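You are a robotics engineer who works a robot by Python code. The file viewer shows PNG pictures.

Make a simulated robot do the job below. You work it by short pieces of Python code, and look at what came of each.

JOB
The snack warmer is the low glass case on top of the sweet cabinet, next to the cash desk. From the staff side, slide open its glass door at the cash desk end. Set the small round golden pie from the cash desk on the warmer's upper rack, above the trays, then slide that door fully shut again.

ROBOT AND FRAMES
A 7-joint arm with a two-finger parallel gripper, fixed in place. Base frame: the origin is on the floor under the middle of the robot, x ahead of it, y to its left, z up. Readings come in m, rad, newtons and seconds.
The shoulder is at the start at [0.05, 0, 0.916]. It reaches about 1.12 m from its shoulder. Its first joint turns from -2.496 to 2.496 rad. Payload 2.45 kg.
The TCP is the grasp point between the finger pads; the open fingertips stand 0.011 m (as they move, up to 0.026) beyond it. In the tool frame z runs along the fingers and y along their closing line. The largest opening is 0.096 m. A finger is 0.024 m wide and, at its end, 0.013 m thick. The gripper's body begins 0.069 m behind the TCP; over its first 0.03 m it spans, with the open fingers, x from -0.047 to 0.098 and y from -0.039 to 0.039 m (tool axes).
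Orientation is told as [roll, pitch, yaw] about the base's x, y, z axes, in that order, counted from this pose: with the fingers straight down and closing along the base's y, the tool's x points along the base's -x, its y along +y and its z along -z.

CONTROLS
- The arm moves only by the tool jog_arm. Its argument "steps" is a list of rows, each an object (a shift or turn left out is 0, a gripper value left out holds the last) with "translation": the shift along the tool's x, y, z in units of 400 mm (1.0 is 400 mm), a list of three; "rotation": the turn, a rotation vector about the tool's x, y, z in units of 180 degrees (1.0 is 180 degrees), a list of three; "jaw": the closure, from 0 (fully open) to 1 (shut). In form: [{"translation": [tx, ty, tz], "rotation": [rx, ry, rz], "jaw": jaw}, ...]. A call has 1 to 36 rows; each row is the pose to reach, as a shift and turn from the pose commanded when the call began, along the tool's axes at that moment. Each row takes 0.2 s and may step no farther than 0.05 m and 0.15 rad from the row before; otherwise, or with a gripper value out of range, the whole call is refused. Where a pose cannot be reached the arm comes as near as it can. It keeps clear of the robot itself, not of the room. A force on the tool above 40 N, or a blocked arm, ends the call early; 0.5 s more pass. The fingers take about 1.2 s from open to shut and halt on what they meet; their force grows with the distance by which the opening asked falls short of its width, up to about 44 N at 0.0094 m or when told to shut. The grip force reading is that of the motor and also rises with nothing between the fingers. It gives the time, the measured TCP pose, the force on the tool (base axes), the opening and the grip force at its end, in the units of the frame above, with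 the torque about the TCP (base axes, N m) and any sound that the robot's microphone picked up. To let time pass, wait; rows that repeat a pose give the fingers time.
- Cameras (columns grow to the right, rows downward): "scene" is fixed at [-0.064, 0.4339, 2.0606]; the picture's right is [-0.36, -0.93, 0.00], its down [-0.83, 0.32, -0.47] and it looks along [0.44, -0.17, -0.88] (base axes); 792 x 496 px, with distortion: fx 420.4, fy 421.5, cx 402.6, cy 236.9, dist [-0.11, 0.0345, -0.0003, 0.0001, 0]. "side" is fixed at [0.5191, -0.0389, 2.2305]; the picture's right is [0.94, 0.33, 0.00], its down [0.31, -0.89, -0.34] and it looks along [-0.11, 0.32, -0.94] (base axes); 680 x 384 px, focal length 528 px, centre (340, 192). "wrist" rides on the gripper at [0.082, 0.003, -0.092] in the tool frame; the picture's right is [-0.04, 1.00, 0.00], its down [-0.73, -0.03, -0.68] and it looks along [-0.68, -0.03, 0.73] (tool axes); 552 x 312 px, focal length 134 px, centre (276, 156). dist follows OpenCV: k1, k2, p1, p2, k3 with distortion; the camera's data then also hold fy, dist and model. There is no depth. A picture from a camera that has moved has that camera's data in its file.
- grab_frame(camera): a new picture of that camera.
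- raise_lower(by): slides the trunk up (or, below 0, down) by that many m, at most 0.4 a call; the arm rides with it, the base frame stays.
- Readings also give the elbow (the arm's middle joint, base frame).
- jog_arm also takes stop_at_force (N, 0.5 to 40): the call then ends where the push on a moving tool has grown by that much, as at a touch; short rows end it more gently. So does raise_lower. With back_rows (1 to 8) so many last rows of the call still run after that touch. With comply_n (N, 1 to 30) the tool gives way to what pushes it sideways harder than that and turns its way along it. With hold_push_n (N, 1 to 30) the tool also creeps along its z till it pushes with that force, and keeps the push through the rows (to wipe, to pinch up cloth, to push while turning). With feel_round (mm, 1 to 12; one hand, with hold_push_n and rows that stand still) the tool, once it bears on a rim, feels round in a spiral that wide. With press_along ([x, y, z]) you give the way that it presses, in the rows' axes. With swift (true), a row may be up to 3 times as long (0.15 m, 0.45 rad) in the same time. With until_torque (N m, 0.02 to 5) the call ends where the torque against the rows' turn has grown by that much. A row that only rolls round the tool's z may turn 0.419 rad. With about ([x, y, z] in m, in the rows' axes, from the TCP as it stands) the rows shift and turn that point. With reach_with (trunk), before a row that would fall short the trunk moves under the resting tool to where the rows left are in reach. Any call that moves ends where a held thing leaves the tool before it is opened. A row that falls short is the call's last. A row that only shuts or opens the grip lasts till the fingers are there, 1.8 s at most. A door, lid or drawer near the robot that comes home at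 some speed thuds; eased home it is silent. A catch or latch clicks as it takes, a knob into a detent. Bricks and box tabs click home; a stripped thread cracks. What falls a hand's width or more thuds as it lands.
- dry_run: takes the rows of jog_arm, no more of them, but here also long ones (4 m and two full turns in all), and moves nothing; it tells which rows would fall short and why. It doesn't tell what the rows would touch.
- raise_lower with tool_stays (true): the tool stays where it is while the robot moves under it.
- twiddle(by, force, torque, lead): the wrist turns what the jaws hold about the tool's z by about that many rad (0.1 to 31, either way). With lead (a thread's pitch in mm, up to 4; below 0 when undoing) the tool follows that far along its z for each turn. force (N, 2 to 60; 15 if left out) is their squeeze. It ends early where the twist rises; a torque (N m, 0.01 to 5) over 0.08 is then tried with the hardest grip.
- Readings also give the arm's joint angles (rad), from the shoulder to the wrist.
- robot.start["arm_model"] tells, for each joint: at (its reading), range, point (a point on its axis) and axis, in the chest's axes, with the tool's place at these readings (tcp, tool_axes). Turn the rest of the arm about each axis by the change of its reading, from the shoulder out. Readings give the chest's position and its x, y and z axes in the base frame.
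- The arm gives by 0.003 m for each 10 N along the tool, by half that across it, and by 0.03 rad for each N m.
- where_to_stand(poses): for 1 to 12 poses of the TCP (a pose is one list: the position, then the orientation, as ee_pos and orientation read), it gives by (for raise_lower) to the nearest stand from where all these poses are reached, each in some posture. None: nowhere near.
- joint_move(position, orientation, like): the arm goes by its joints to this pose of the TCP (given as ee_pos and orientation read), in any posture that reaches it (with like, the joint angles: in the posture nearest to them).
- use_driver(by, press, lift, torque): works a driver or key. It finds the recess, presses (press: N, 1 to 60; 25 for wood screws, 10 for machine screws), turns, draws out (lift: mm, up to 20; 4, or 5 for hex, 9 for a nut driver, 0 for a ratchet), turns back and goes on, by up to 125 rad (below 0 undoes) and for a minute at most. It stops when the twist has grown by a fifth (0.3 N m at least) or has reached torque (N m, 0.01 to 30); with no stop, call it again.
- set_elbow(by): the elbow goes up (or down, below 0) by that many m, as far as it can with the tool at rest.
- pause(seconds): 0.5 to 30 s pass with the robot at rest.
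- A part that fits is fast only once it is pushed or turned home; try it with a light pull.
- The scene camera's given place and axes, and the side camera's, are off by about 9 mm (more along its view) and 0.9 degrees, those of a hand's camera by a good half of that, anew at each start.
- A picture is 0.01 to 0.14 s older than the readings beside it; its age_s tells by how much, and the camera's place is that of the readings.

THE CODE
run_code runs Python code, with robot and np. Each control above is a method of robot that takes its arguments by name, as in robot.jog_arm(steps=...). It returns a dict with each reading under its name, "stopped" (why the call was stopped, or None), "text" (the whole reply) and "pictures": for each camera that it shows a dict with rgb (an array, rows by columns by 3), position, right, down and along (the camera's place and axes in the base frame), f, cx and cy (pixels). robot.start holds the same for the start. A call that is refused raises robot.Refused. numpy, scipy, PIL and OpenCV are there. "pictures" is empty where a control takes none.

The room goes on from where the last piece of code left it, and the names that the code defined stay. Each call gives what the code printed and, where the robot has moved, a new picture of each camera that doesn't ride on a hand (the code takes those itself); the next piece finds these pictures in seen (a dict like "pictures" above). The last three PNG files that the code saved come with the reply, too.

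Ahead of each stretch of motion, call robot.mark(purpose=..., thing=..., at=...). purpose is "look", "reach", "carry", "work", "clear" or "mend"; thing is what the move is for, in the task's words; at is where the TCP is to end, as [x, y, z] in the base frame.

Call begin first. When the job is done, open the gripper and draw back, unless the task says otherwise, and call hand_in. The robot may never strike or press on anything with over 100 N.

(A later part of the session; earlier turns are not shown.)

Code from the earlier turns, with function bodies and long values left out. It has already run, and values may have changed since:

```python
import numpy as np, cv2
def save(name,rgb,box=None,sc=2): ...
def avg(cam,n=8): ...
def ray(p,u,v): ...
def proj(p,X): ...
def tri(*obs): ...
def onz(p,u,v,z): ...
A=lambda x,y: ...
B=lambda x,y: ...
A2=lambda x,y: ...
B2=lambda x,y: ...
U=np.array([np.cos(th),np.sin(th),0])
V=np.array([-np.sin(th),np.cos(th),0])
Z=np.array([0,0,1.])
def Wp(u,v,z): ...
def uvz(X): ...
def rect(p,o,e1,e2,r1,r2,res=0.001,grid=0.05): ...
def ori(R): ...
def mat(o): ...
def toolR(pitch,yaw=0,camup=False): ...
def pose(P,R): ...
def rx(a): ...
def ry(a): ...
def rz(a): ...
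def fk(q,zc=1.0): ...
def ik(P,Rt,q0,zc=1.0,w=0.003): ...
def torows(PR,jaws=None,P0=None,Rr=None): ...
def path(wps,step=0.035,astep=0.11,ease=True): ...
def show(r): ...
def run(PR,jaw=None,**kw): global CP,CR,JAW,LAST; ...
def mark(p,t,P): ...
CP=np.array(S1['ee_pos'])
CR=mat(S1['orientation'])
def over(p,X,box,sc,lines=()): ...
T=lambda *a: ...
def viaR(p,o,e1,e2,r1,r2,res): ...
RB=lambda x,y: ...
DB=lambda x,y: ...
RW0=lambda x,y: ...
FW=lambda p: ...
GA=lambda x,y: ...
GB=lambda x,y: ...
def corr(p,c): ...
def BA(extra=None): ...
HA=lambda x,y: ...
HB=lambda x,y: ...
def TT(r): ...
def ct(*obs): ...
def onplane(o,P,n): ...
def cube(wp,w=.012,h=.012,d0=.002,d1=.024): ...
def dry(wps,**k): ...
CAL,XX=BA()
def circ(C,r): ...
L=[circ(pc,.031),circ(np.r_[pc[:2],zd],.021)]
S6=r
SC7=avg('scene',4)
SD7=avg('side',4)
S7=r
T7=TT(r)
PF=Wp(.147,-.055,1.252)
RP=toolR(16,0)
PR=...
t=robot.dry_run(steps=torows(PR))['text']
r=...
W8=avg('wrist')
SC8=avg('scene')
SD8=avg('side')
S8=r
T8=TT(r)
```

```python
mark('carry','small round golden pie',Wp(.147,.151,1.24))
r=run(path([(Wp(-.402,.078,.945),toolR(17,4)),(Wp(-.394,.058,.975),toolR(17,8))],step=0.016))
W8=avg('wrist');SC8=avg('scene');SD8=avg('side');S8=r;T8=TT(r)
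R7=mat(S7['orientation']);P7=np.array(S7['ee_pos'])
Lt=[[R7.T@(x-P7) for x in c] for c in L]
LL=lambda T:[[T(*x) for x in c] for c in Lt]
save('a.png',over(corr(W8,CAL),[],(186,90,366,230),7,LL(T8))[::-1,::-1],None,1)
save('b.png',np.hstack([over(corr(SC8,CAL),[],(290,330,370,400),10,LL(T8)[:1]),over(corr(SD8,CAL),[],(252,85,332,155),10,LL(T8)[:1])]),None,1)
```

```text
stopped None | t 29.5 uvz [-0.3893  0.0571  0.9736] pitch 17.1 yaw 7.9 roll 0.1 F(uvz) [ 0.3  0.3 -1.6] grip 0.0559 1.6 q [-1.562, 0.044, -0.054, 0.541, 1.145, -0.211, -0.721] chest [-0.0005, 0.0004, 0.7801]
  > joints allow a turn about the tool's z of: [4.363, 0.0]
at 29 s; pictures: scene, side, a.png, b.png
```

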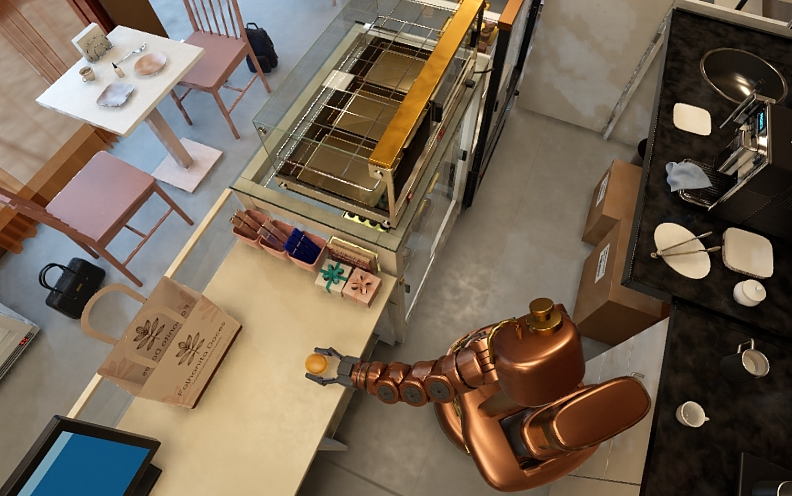

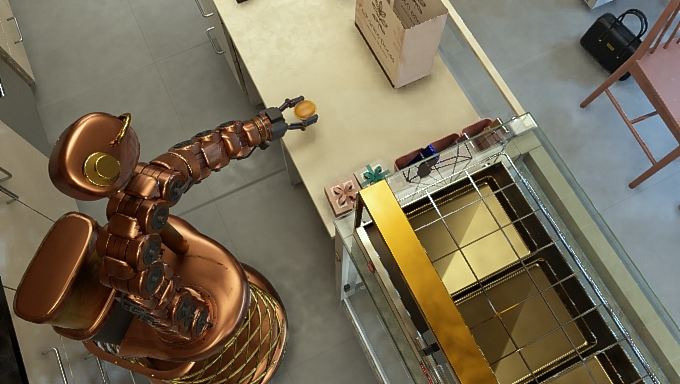

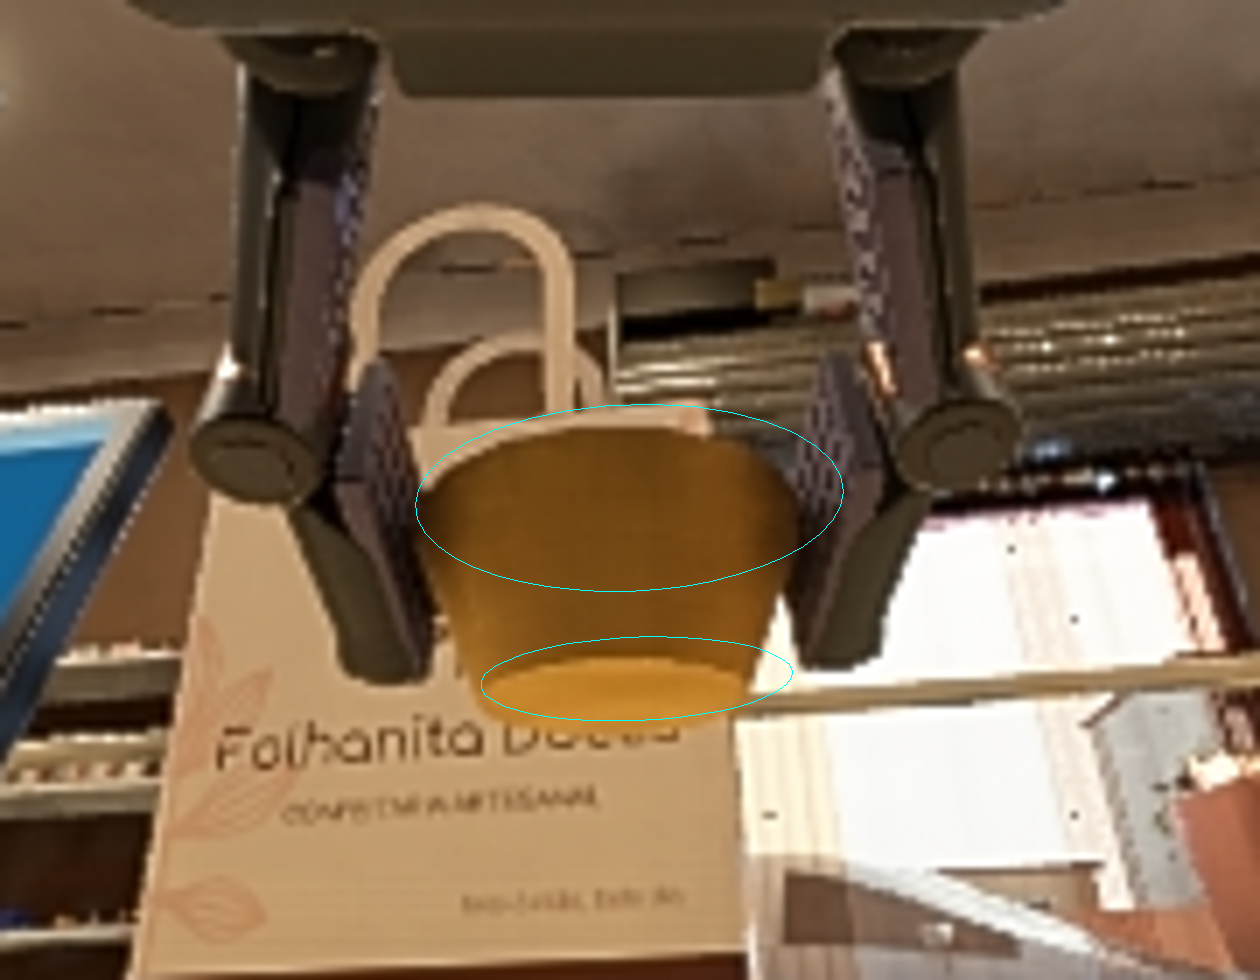

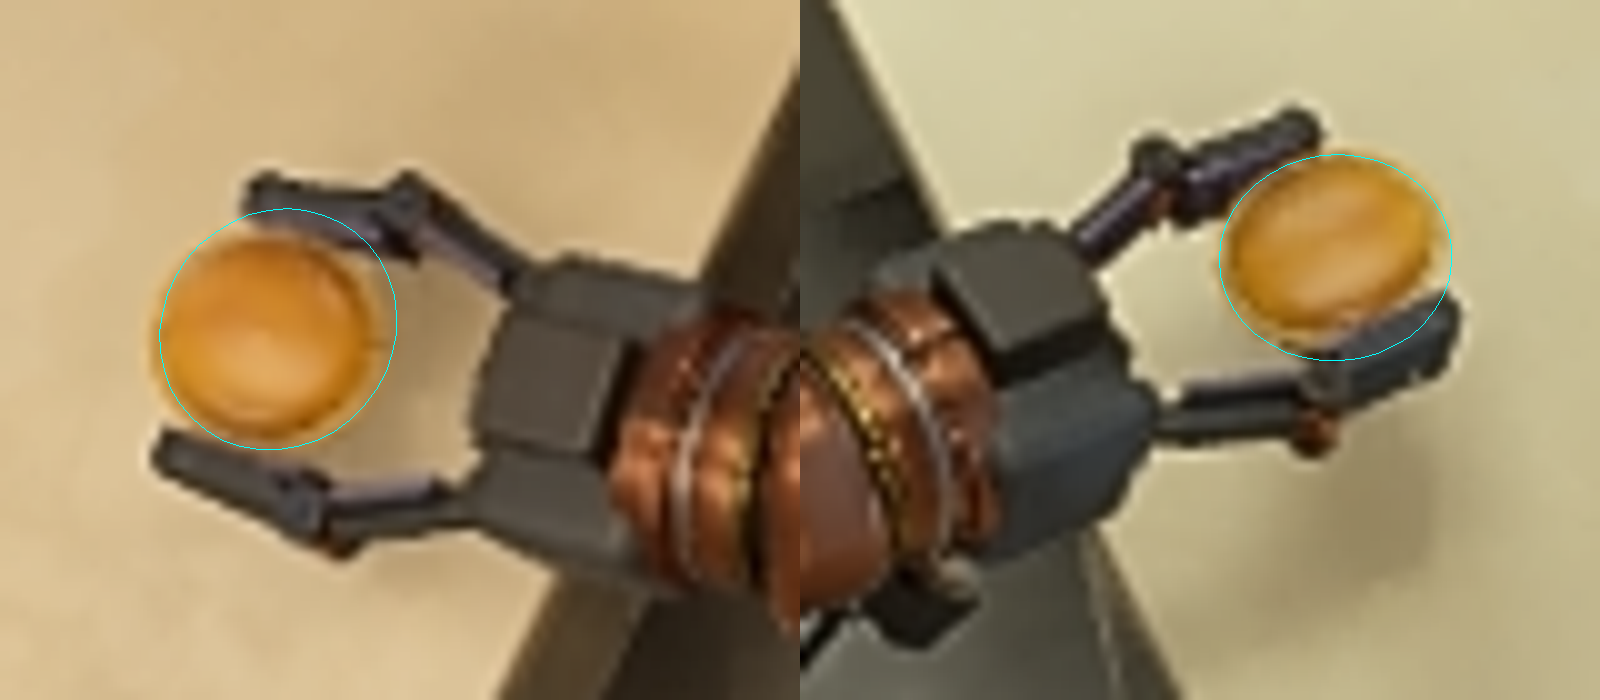

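```python
r=robot.pause(seconds=1.0);show(r)
W9=avg('wrist')
save('a.png',np.hstack([over(corr(w,CAL),[],(226,110,326,190),8,LL(T8))[::-1,::-1] for w in (W8,W9)]),None,1)
a=W8['rgb'][120:175,250:305].mean(2).astype(np.float32);b=W9['rgb'][120:175,250:305].mean(2).astype(np.float32)
print(cv2.findTransformECC(a,b,np.eye(2,3,dtype=np.float32),cv2.MOTION_TRANSLATION))
```

```text
stopped None | t 30.5 uvz [-0.3898  0.0569  0.9733] pitch 17.1 yaw 7.8 roll 0.0 F(uvz) [-0.1  0.  -1.4] grip 0.0559 1.6 q [-1.564, 0.044, -0.056, 0.541, 1.148, -0.211, -0.723] chest [-0.0005, 0.0004, 0.7801]
  > mean force: [0.02, -0.03, -0.64]
(0.9994029046376854, array([[ 1.    ,  0.    , -0.0095],
       [ 0.    ,  1.    ,  0.0209]], dtype=float32))
at 30 s; pictures: scene, side, a.png
```

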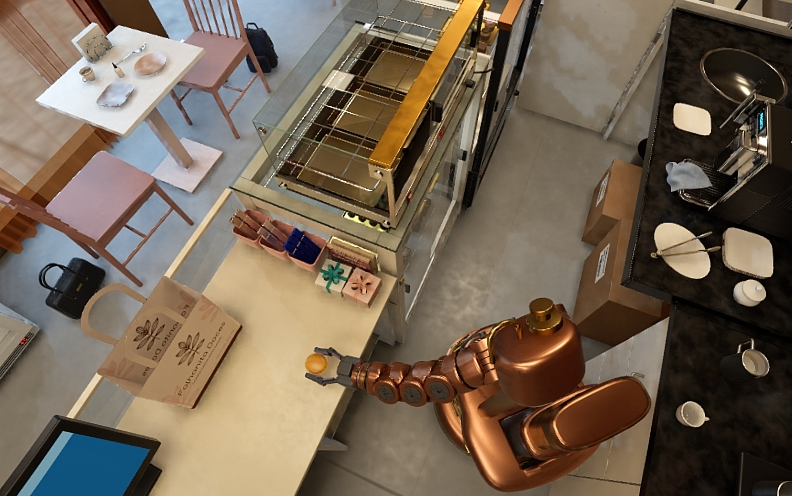

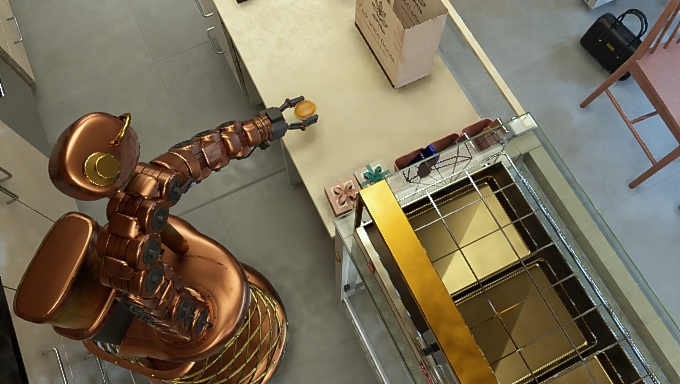

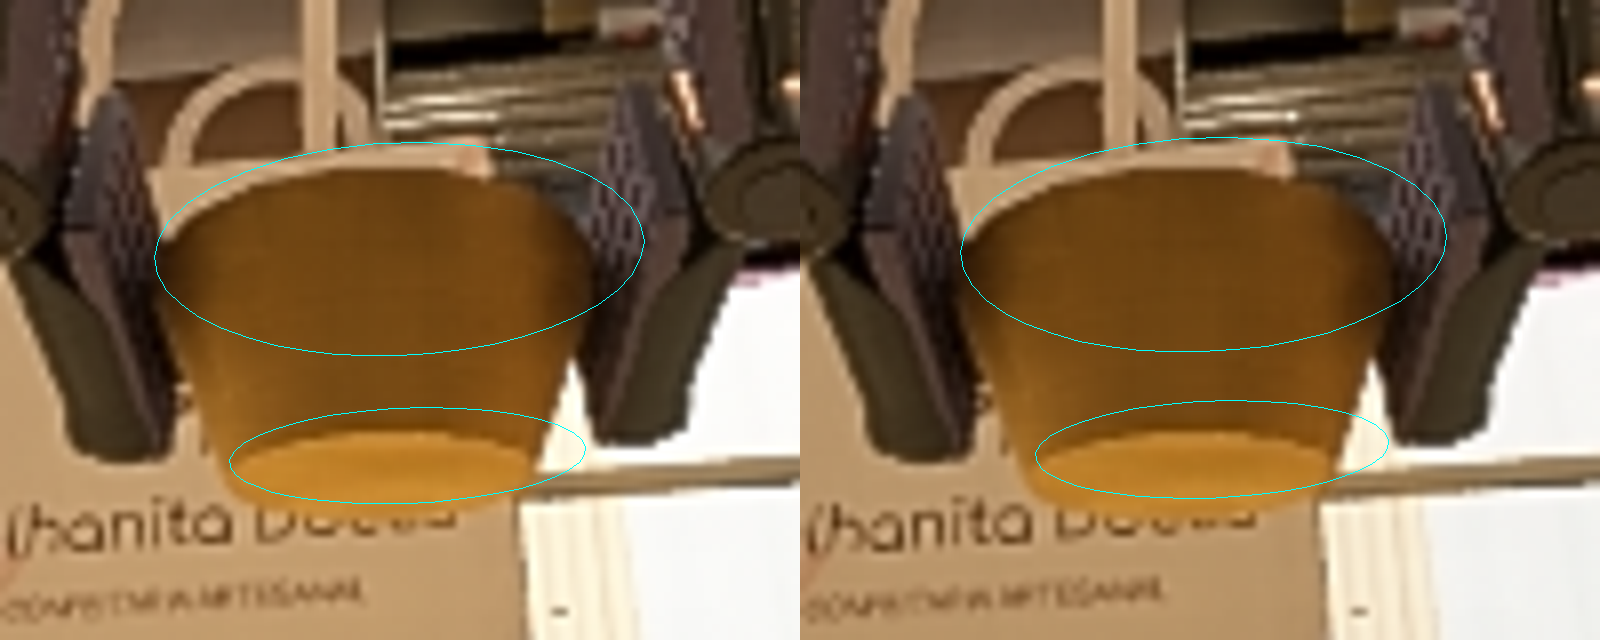

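```python
mark('carry','small round golden pie',Wp(.147,.151,1.24))
PF=Wp(.147,-.05,1.252);RP=toolR(16,0)
PR=path([(Wp(-.29,-.02,1.07),toolR(17,29)),(Wp(-.08,-.08,1.19),toolR(17,33)),(Wp(.105,-.08,1.248),toolR(16,6)),(PF,RP)],step=0.022,astep=0.07)
t=robot.dry_run(steps=torows(PR))['text'];print(len(PR),t)
if t.startswith('every'):
    r=run(PR)
W10=avg('wrist');SC10=avg('scene');SD10=avg('side');S10=r;T10=TT(r)
save('a.png',W10['rgb'][::-1,::-1],None,3)
def boxat(p,X,w,h):
    u,v=proj(p,X)[0].round().astype(int);return (u-w,v-h,u+w,v+h)
save('b.png',np.hstack([over(corr(p,CAL),[T10(0,0,0)],boxat(p,T10(0,0,-.03),50,40),8,LL(T10)[:1]) for p in (SC10,SD10)]),None,1)
```

```text
31 every row is in reach
stopped None | t 37.1 uvz [ 0.1444 -0.0468  1.253 ] pitch 16.3 yaw 0.3 roll 0.0 F(uvz) [ 0.7 -0.3 -0.4] grip 0.0559 1.5 q [-0.26, -0.066, 0.241, 0.363, 0.321, 0.278, -0.81] chest [-0.0005, 0.0002, 0.7802]
  > joints allow a turn about the tool's z of: [4.189, -3.142]
at 37 s; pictures: scene, side, a.png, b.png
```

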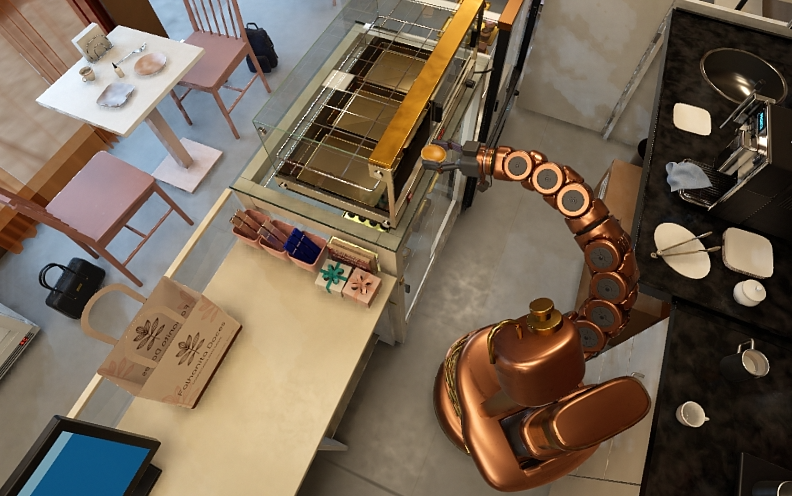

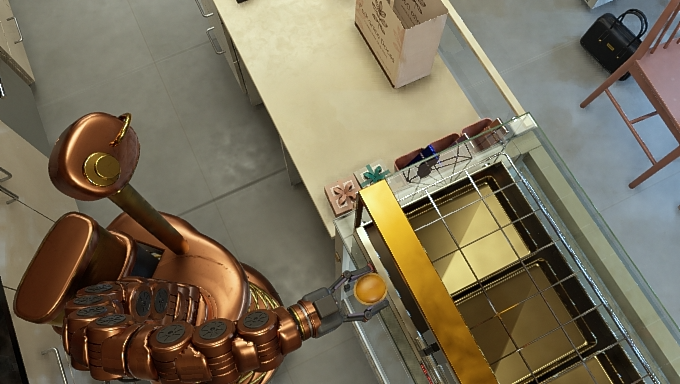

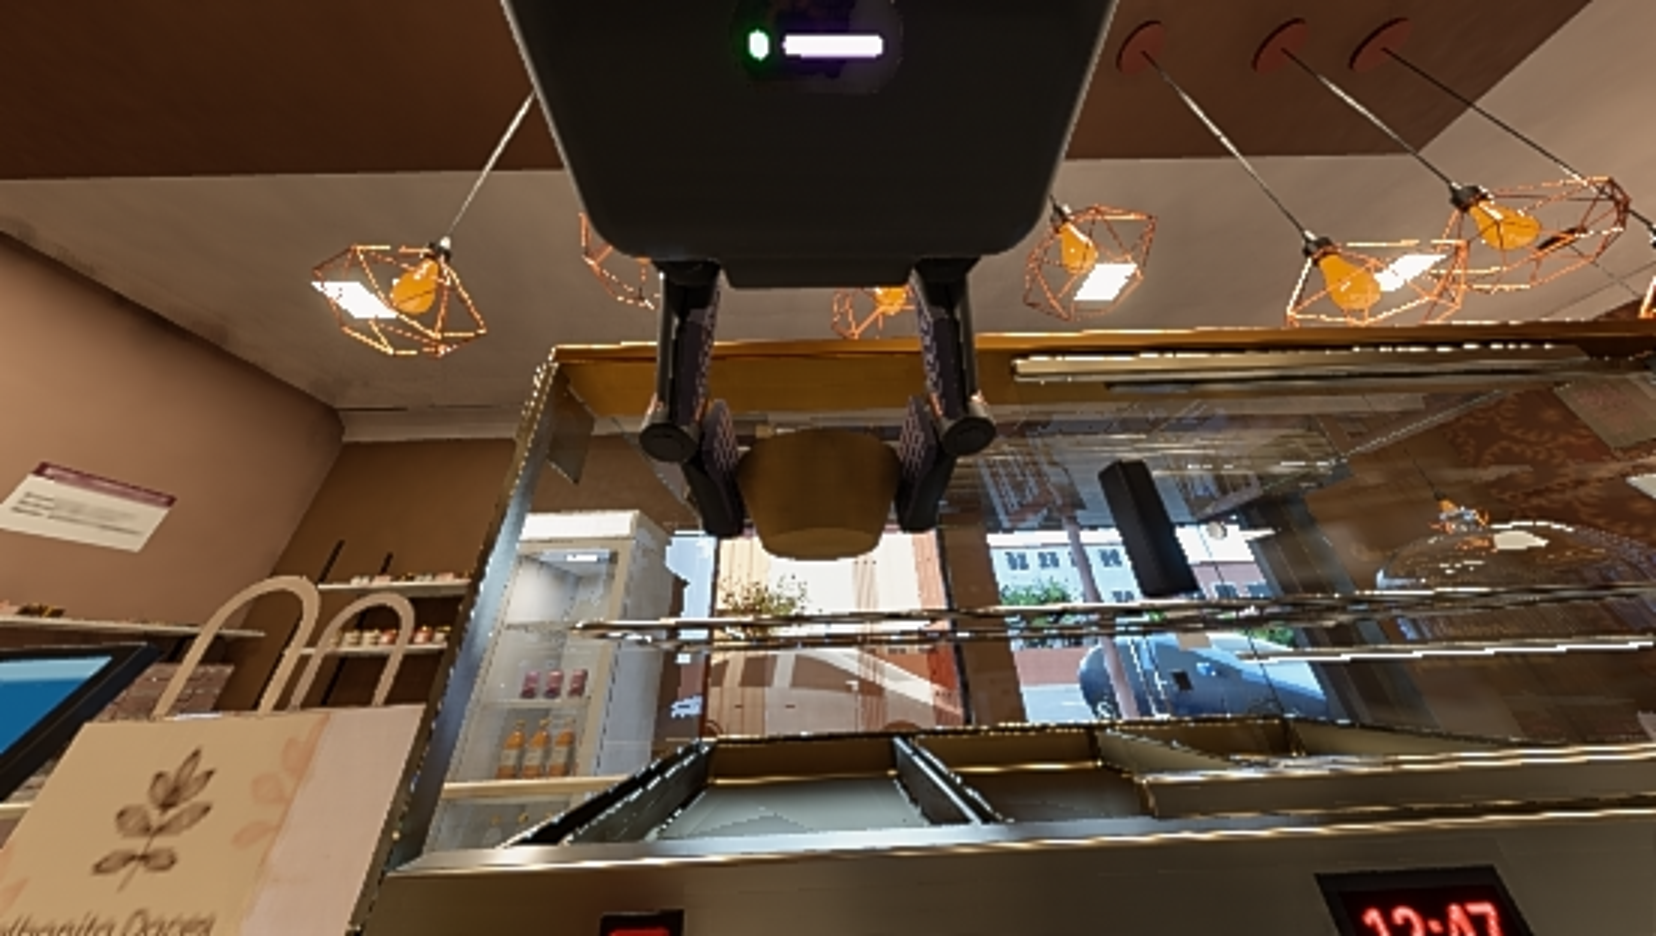

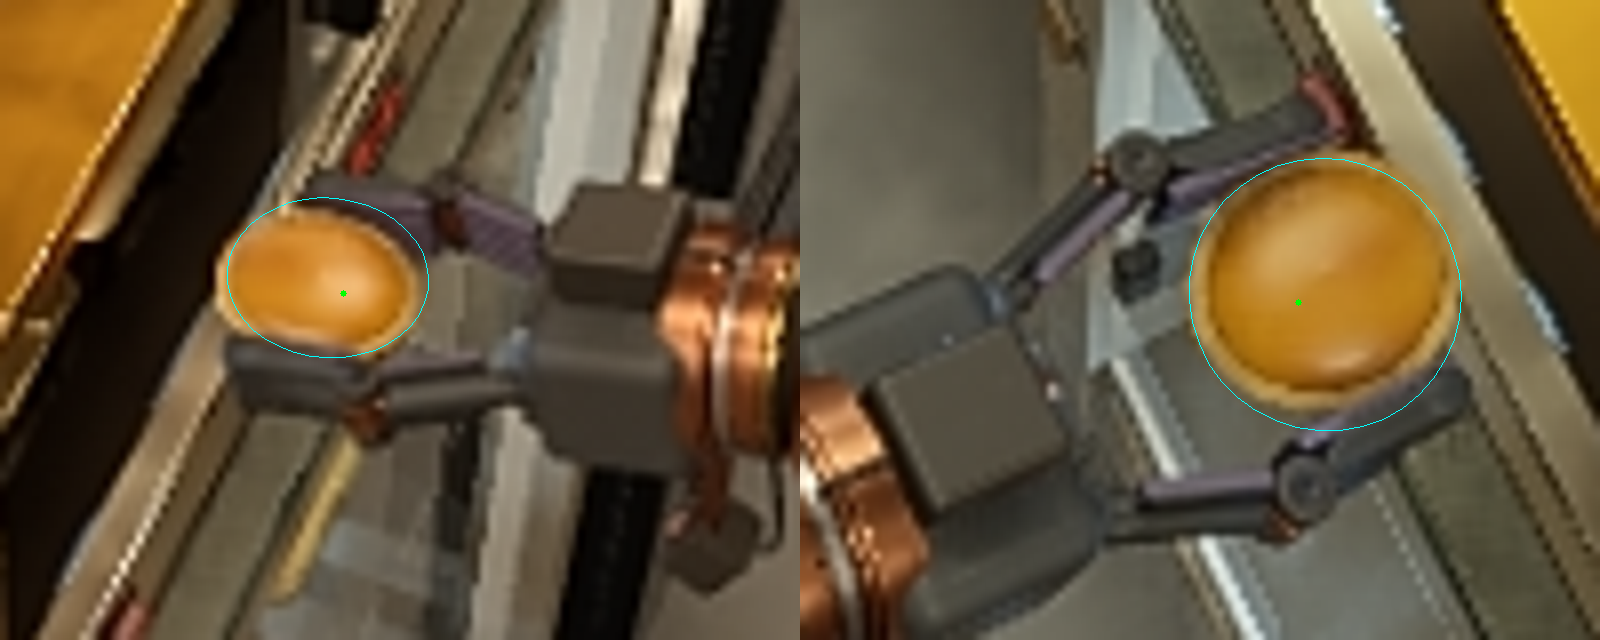

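```python
mark('carry','small round golden pie',Wp(.148,.148,1.242))
RP=toolR(14.5,0)
PR=path([(Wp(.149,.115,1.252),RP)],step=0.018)
r=run(PR)
if not r['stopped']:
    r=run(path([(Wp(.149,.147,1.249),RP)],step=0.008,ease=False),stop_at_force=3)
W11=avg('wrist');SC11=avg('scene');SD11=avg('side');S11=r;T11=TT(r)
save('a.png',W11['rgb'][::-1,::-1],(156,60,396,240),6)
G=[[XX['x11'],XX['x31']],[2*XX['x21']-XX['x22'],XX['x22']]]
save('b.png',np.hstack([over(corr(p,CAL),[T11(0,0,0)],boxat(p,T11(0,0,-.05),66,50),6,LL(T11)+G) for p in (SC11,SD11)]),None,1)
```

```text
stopped None | t 39.6 uvz [0.1494 0.114  1.2538] pitch 14.4 yaw -0.1 roll 0.0 F(uvz) [-0.4 -0.1 -1.2] grip 0.0559 1.7 q [-0.456, 0.052, 0.173, 0.274, 0.414, 0.244, -0.759] chest [-0.0005, 0.0003, 0.7802]
  > joints allow a turn about the tool's z of: [4.014, -2.618]
stopped None | t 41.4 uvz [0.1476 0.1454 1.2516] pitch 14.3 yaw -0.0 roll 0.0 F(uvz) [-0.1  0.1 -0.3] grip 0.0559 1.5 q [-0.478, 0.082, 0.161, 0.248, 0.428, 0.246, -0.74] chest [-0.0005, 0.0003, 0.7802]
  > joints allow a turn about the tool's z of: [3.84, -2.443]
at 41 s; pictures: scene, side, a.png, b.png
```

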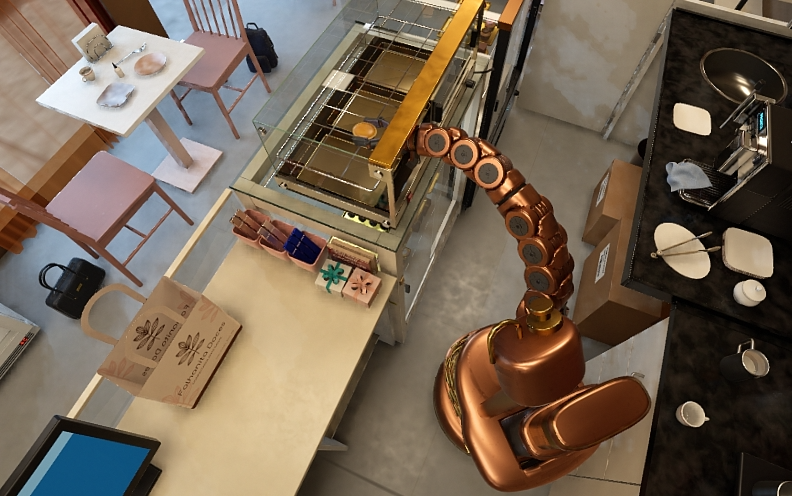

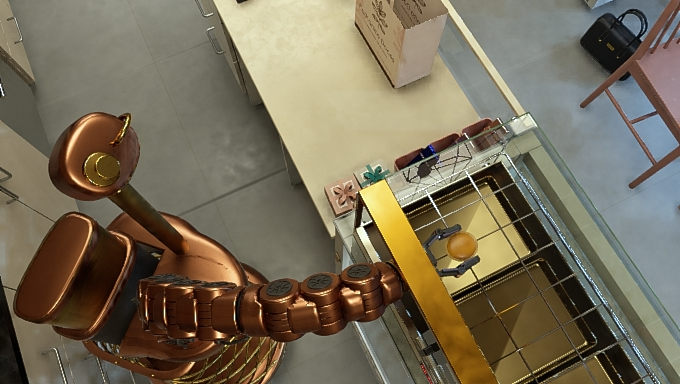

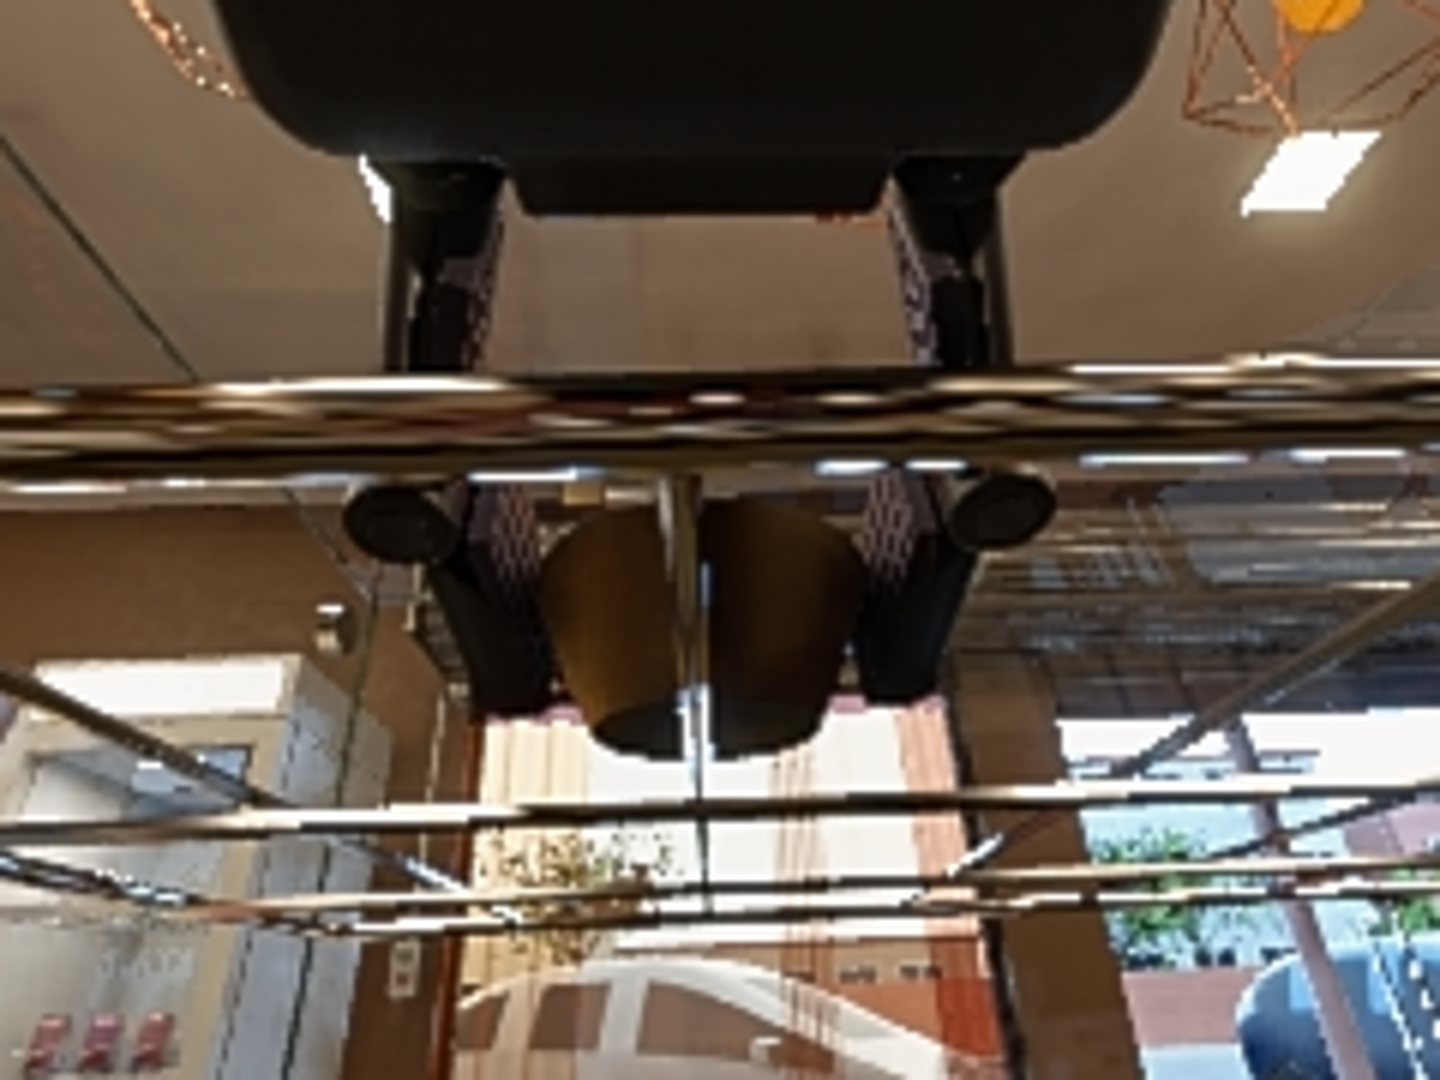

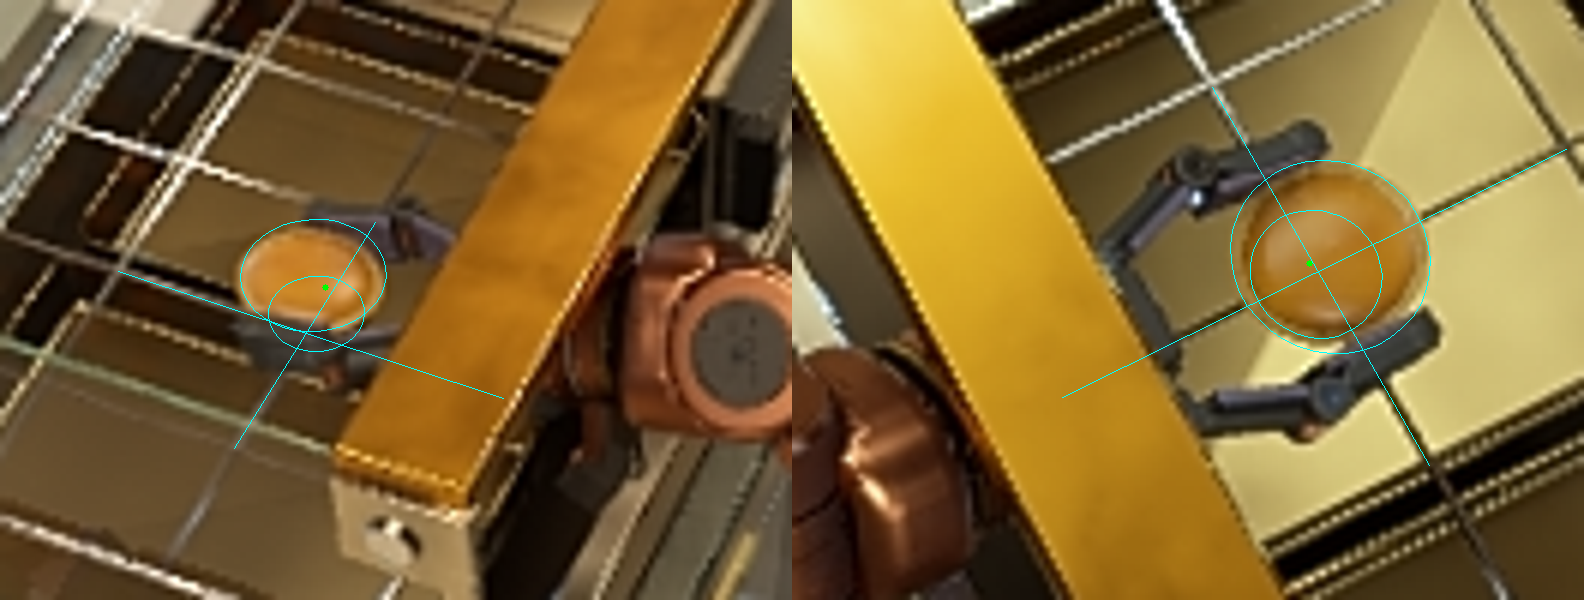

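```python
PS=Wp(.1485,.150,1.2385)
mark('carry','small round golden pie',PS)
PR=path([(Wp(.1485,.150,1.245),RP),(PS,RP)],step=0.002,ease=False)
r=run(PR,stop_at_force=1.2)
W12=avg('wrist');SC12=avg('scene');SD12=avg('side');S12=r;T12=TT(r)
save('a.png',(255*(W12['rgb'][::-1,::-1]/255)**.6),(206,120,346,220),10)
save('b.png',np.hstack([over(corr(p,CAL),[T12(0,0,0)],boxat(p,T11(0,0,-.02),44,40),9,LL(T12)+G) for p in (SC12,SD12)]),None,1)
```

```text
stopped stopped in row 6: the force on the tool changed by as much as was asked; the commanded pose now lies on the row's line, as far along as the tool got | t 43.2 uvz [0.1497 0.1477 1.2432] pitch 14.3 yaw -0.1 roll 0.0 F(uvz) [-0.7 -0.6 -0.8] grip 0.0559 1.7 q [-0.485, 0.082, 0.164, 0.255, 0.429, 0.239, -0.75] chest [-0.0005, 0.0003, 0.7801]
  > joints allow a turn about the tool's z of: [3.84, -2.443]
  > stopped in row 6: the force on the tool changed by as much as was asked; the commanded pose now lies on the row's line, as far along as the tool got
at 43 s; pictures: scene, side, a.png, b.png
```

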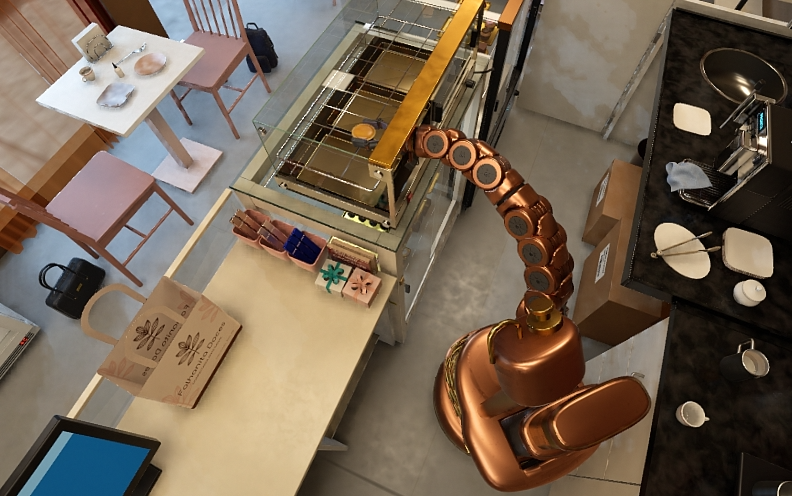

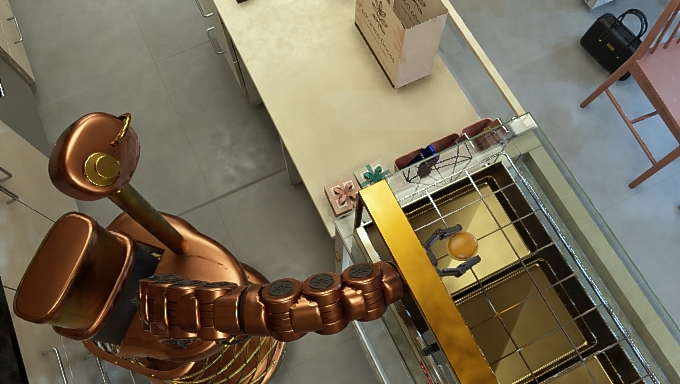

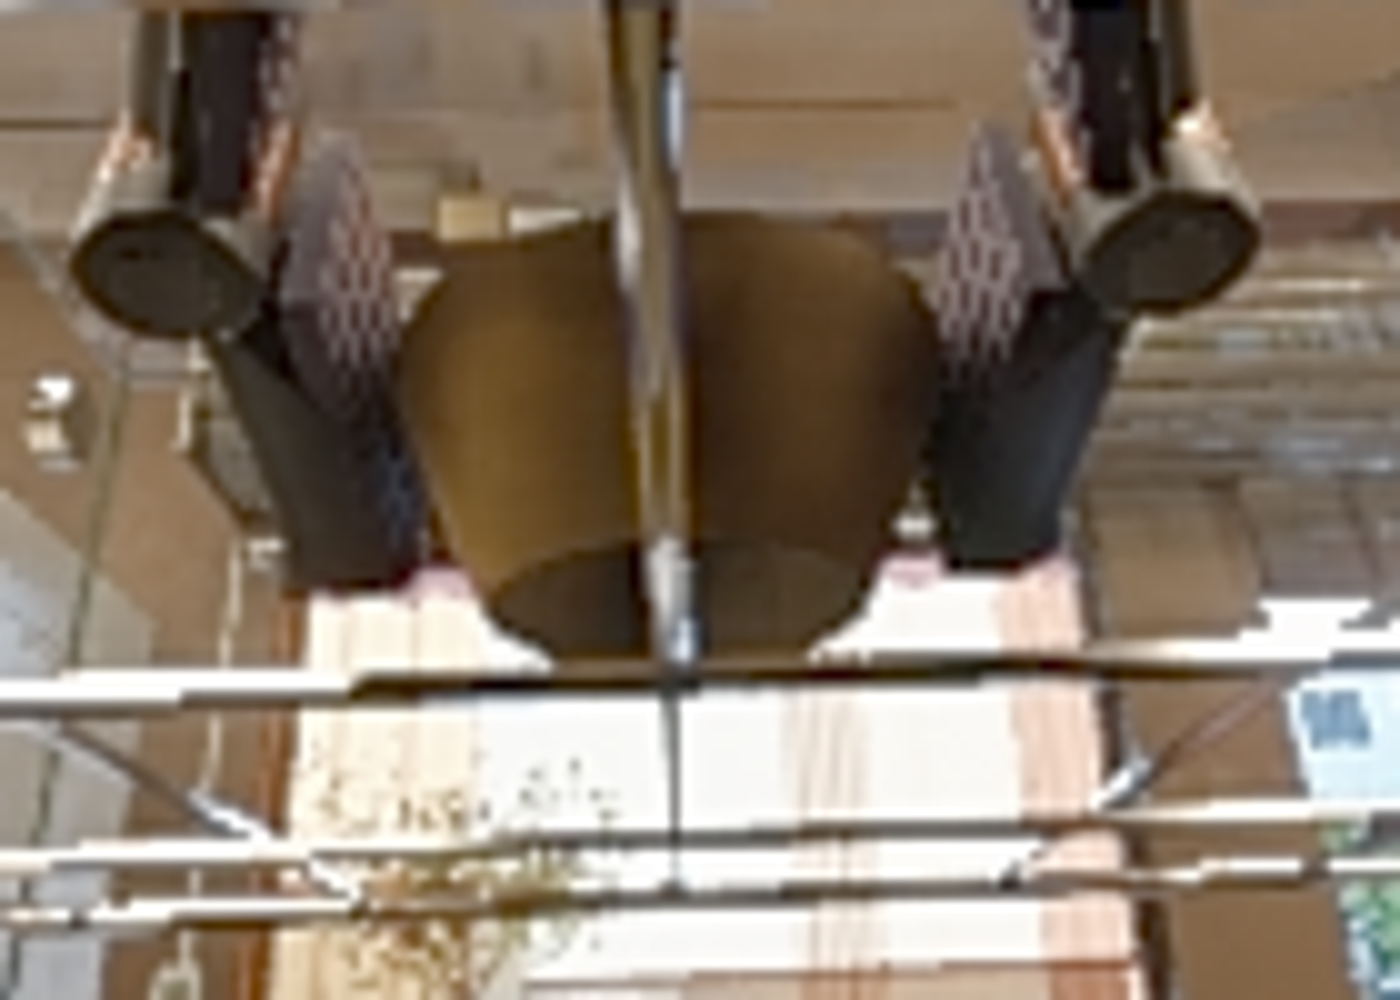

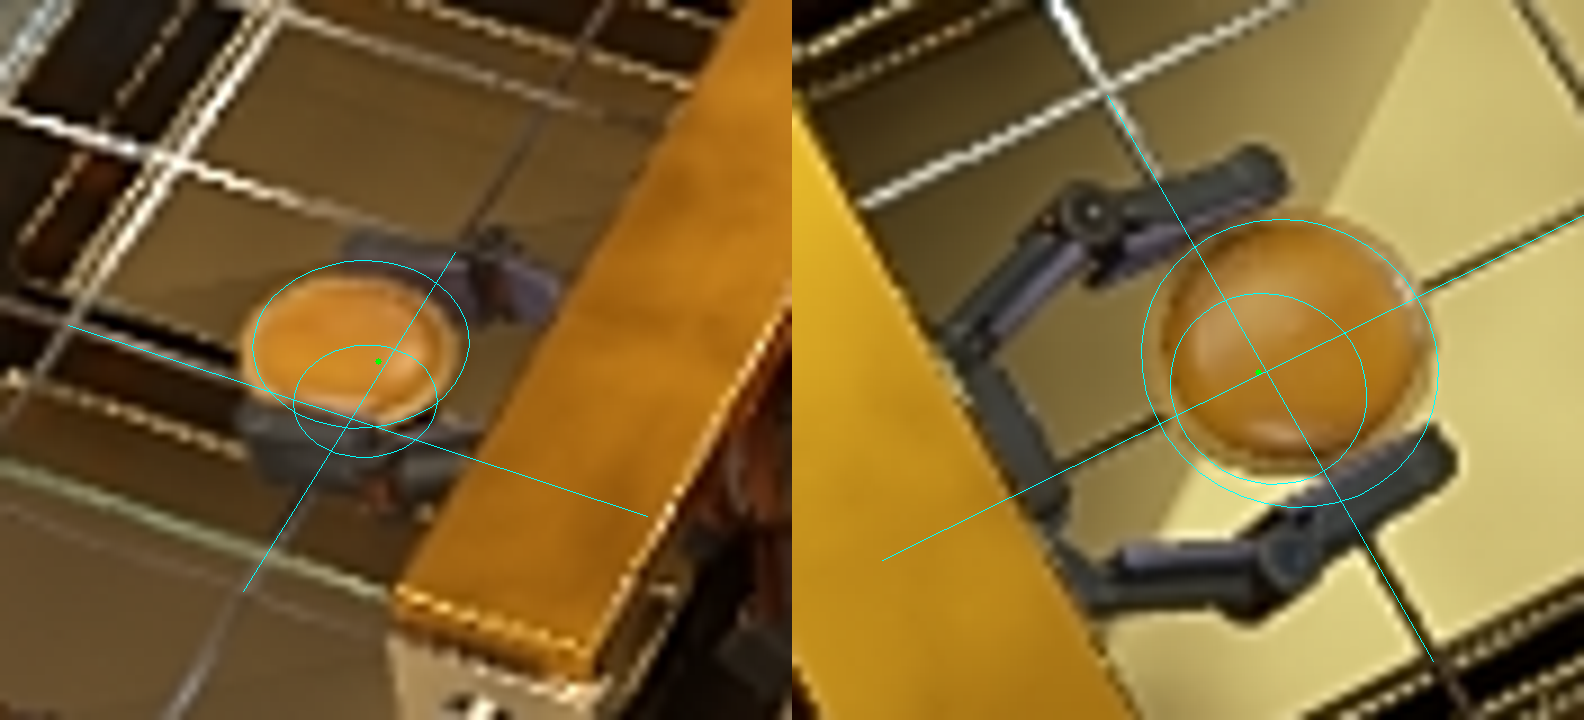

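```python
r=robot.pause(seconds=0.6);show(r)
G12=lambda x,y:(W12,551-(206+x/10-.5),311-(120+y/10-.5))
print('long wire',uvz(onplane(G12(672,672),XX['x21'],V)))
for nm,o,v in (('near',G12(700,536),.157-.021),('sideL',G12(480,610),.155),('sideR',G12(868,592),.155),('far',G12(680,668),.157+.021)):
    print(nm,uvz(onplane(o,Wp(0,v,0),V)))
print('cross wires',uvz(onplane(G12(200,800),XX['x11'],U)),uvz(onplane(G12(1130,775),XX['x31'],U)))
save('a.png',(255*(W12['rgb'][::-1,::-1]/255)**.7),None,3)
```

```text
stopped None | t 43.8 uvz [0.1497 0.1477 1.2433] pitch 14.4 yaw 0.1 roll 0.0 F(uvz) [ 0.3 -0.3 -1.2] grip 0.0559 1.5 q [-0.485, 0.082, 0.164, 0.255, 0.429, 0.239, -0.752] chest [-0.0005, 0.0003, 0.7802]
  > mean force: [0.35, 0.21, -0.62]
long wire [0.1472 0.1578 1.2165]
near [0.1498 0.136  1.222 ]
sideL [0.1289 0.155  1.2223]
sideR [0.1664 0.155  1.2229]
far [0.1481 0.178  1.2223]
cross wires [0.0776 0.2353 1.2206] [0.2174 0.2415 1.2207]
at 44 s; pictures: scene, side, a.png
```

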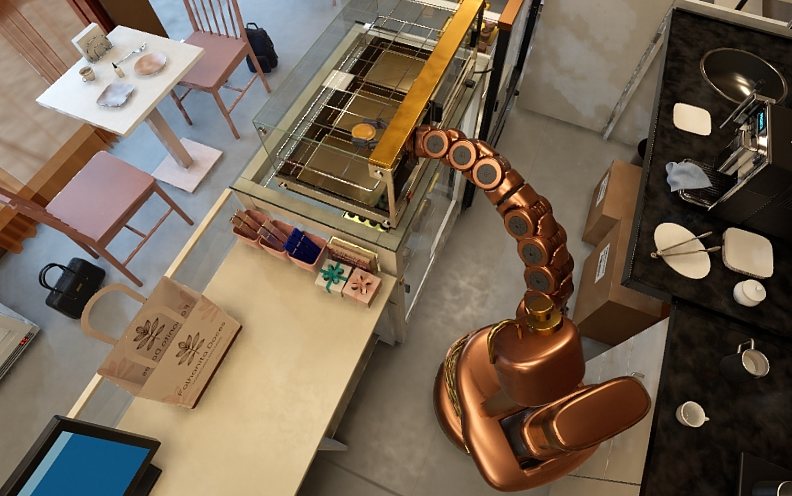

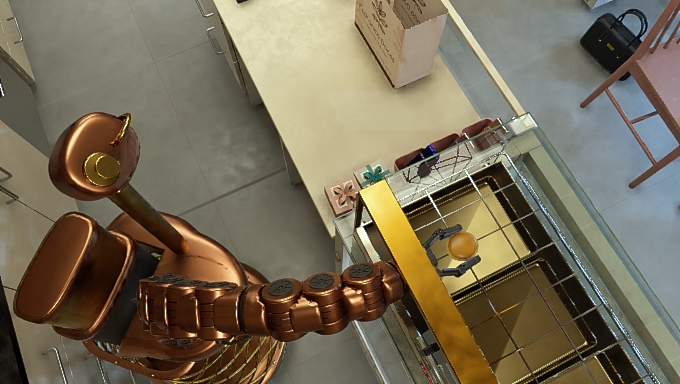

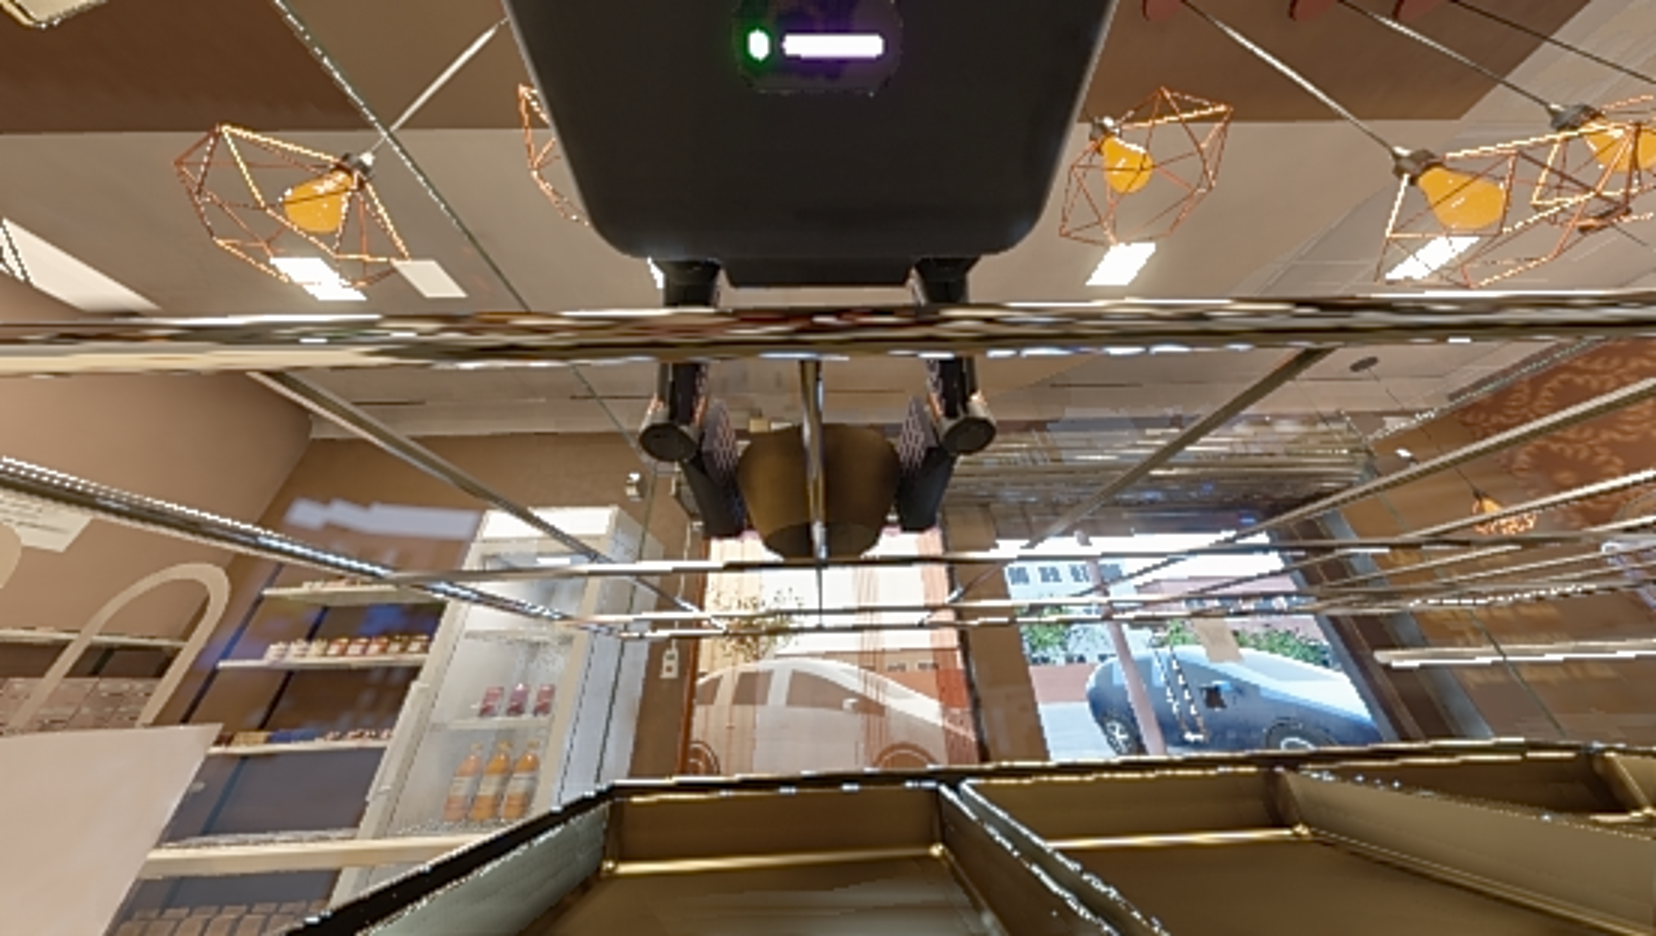

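```python
Pd=CP-0.0012*Z
mark('carry','small round golden pie',Pd)
r=run([(Pd,CR)]*5,jaw=[.425,.39,.35,.30,.24])
W13=avg('wrist');SC13=avg('scene');SD13=avg('side');S13=r
save('a.png',(255*(W13['rgb'][::-1,::-1]/255)**.6),(206,120,346,220),10)
save('b.png',np.hstack([over(corr(p,CAL),[],boxat(p,T11(0,0,-.02),44,40),9,G) for p in (SC13,SD13)]),None,1)
```

```text
stopped None | t 45.0 uvz [0.1493 0.148  1.2436] pitch 14.3 yaw -0.1 roll -0.0 F(uvz) [ 0.5 -0.4 -0.2] grip 0.0731 0.0 q [-0.487, 0.082, 0.164, 0.255, 0.428, 0.237, -0.754] chest [-0.0005, 0.0003, 0.7802]
  > mean force: [-0.22, -0.03, -0.22]
  > joints allow a turn about the tool's z of: [4.014, -2.443]
at 45 s; pictures: scene, side, a.png, b.png
```

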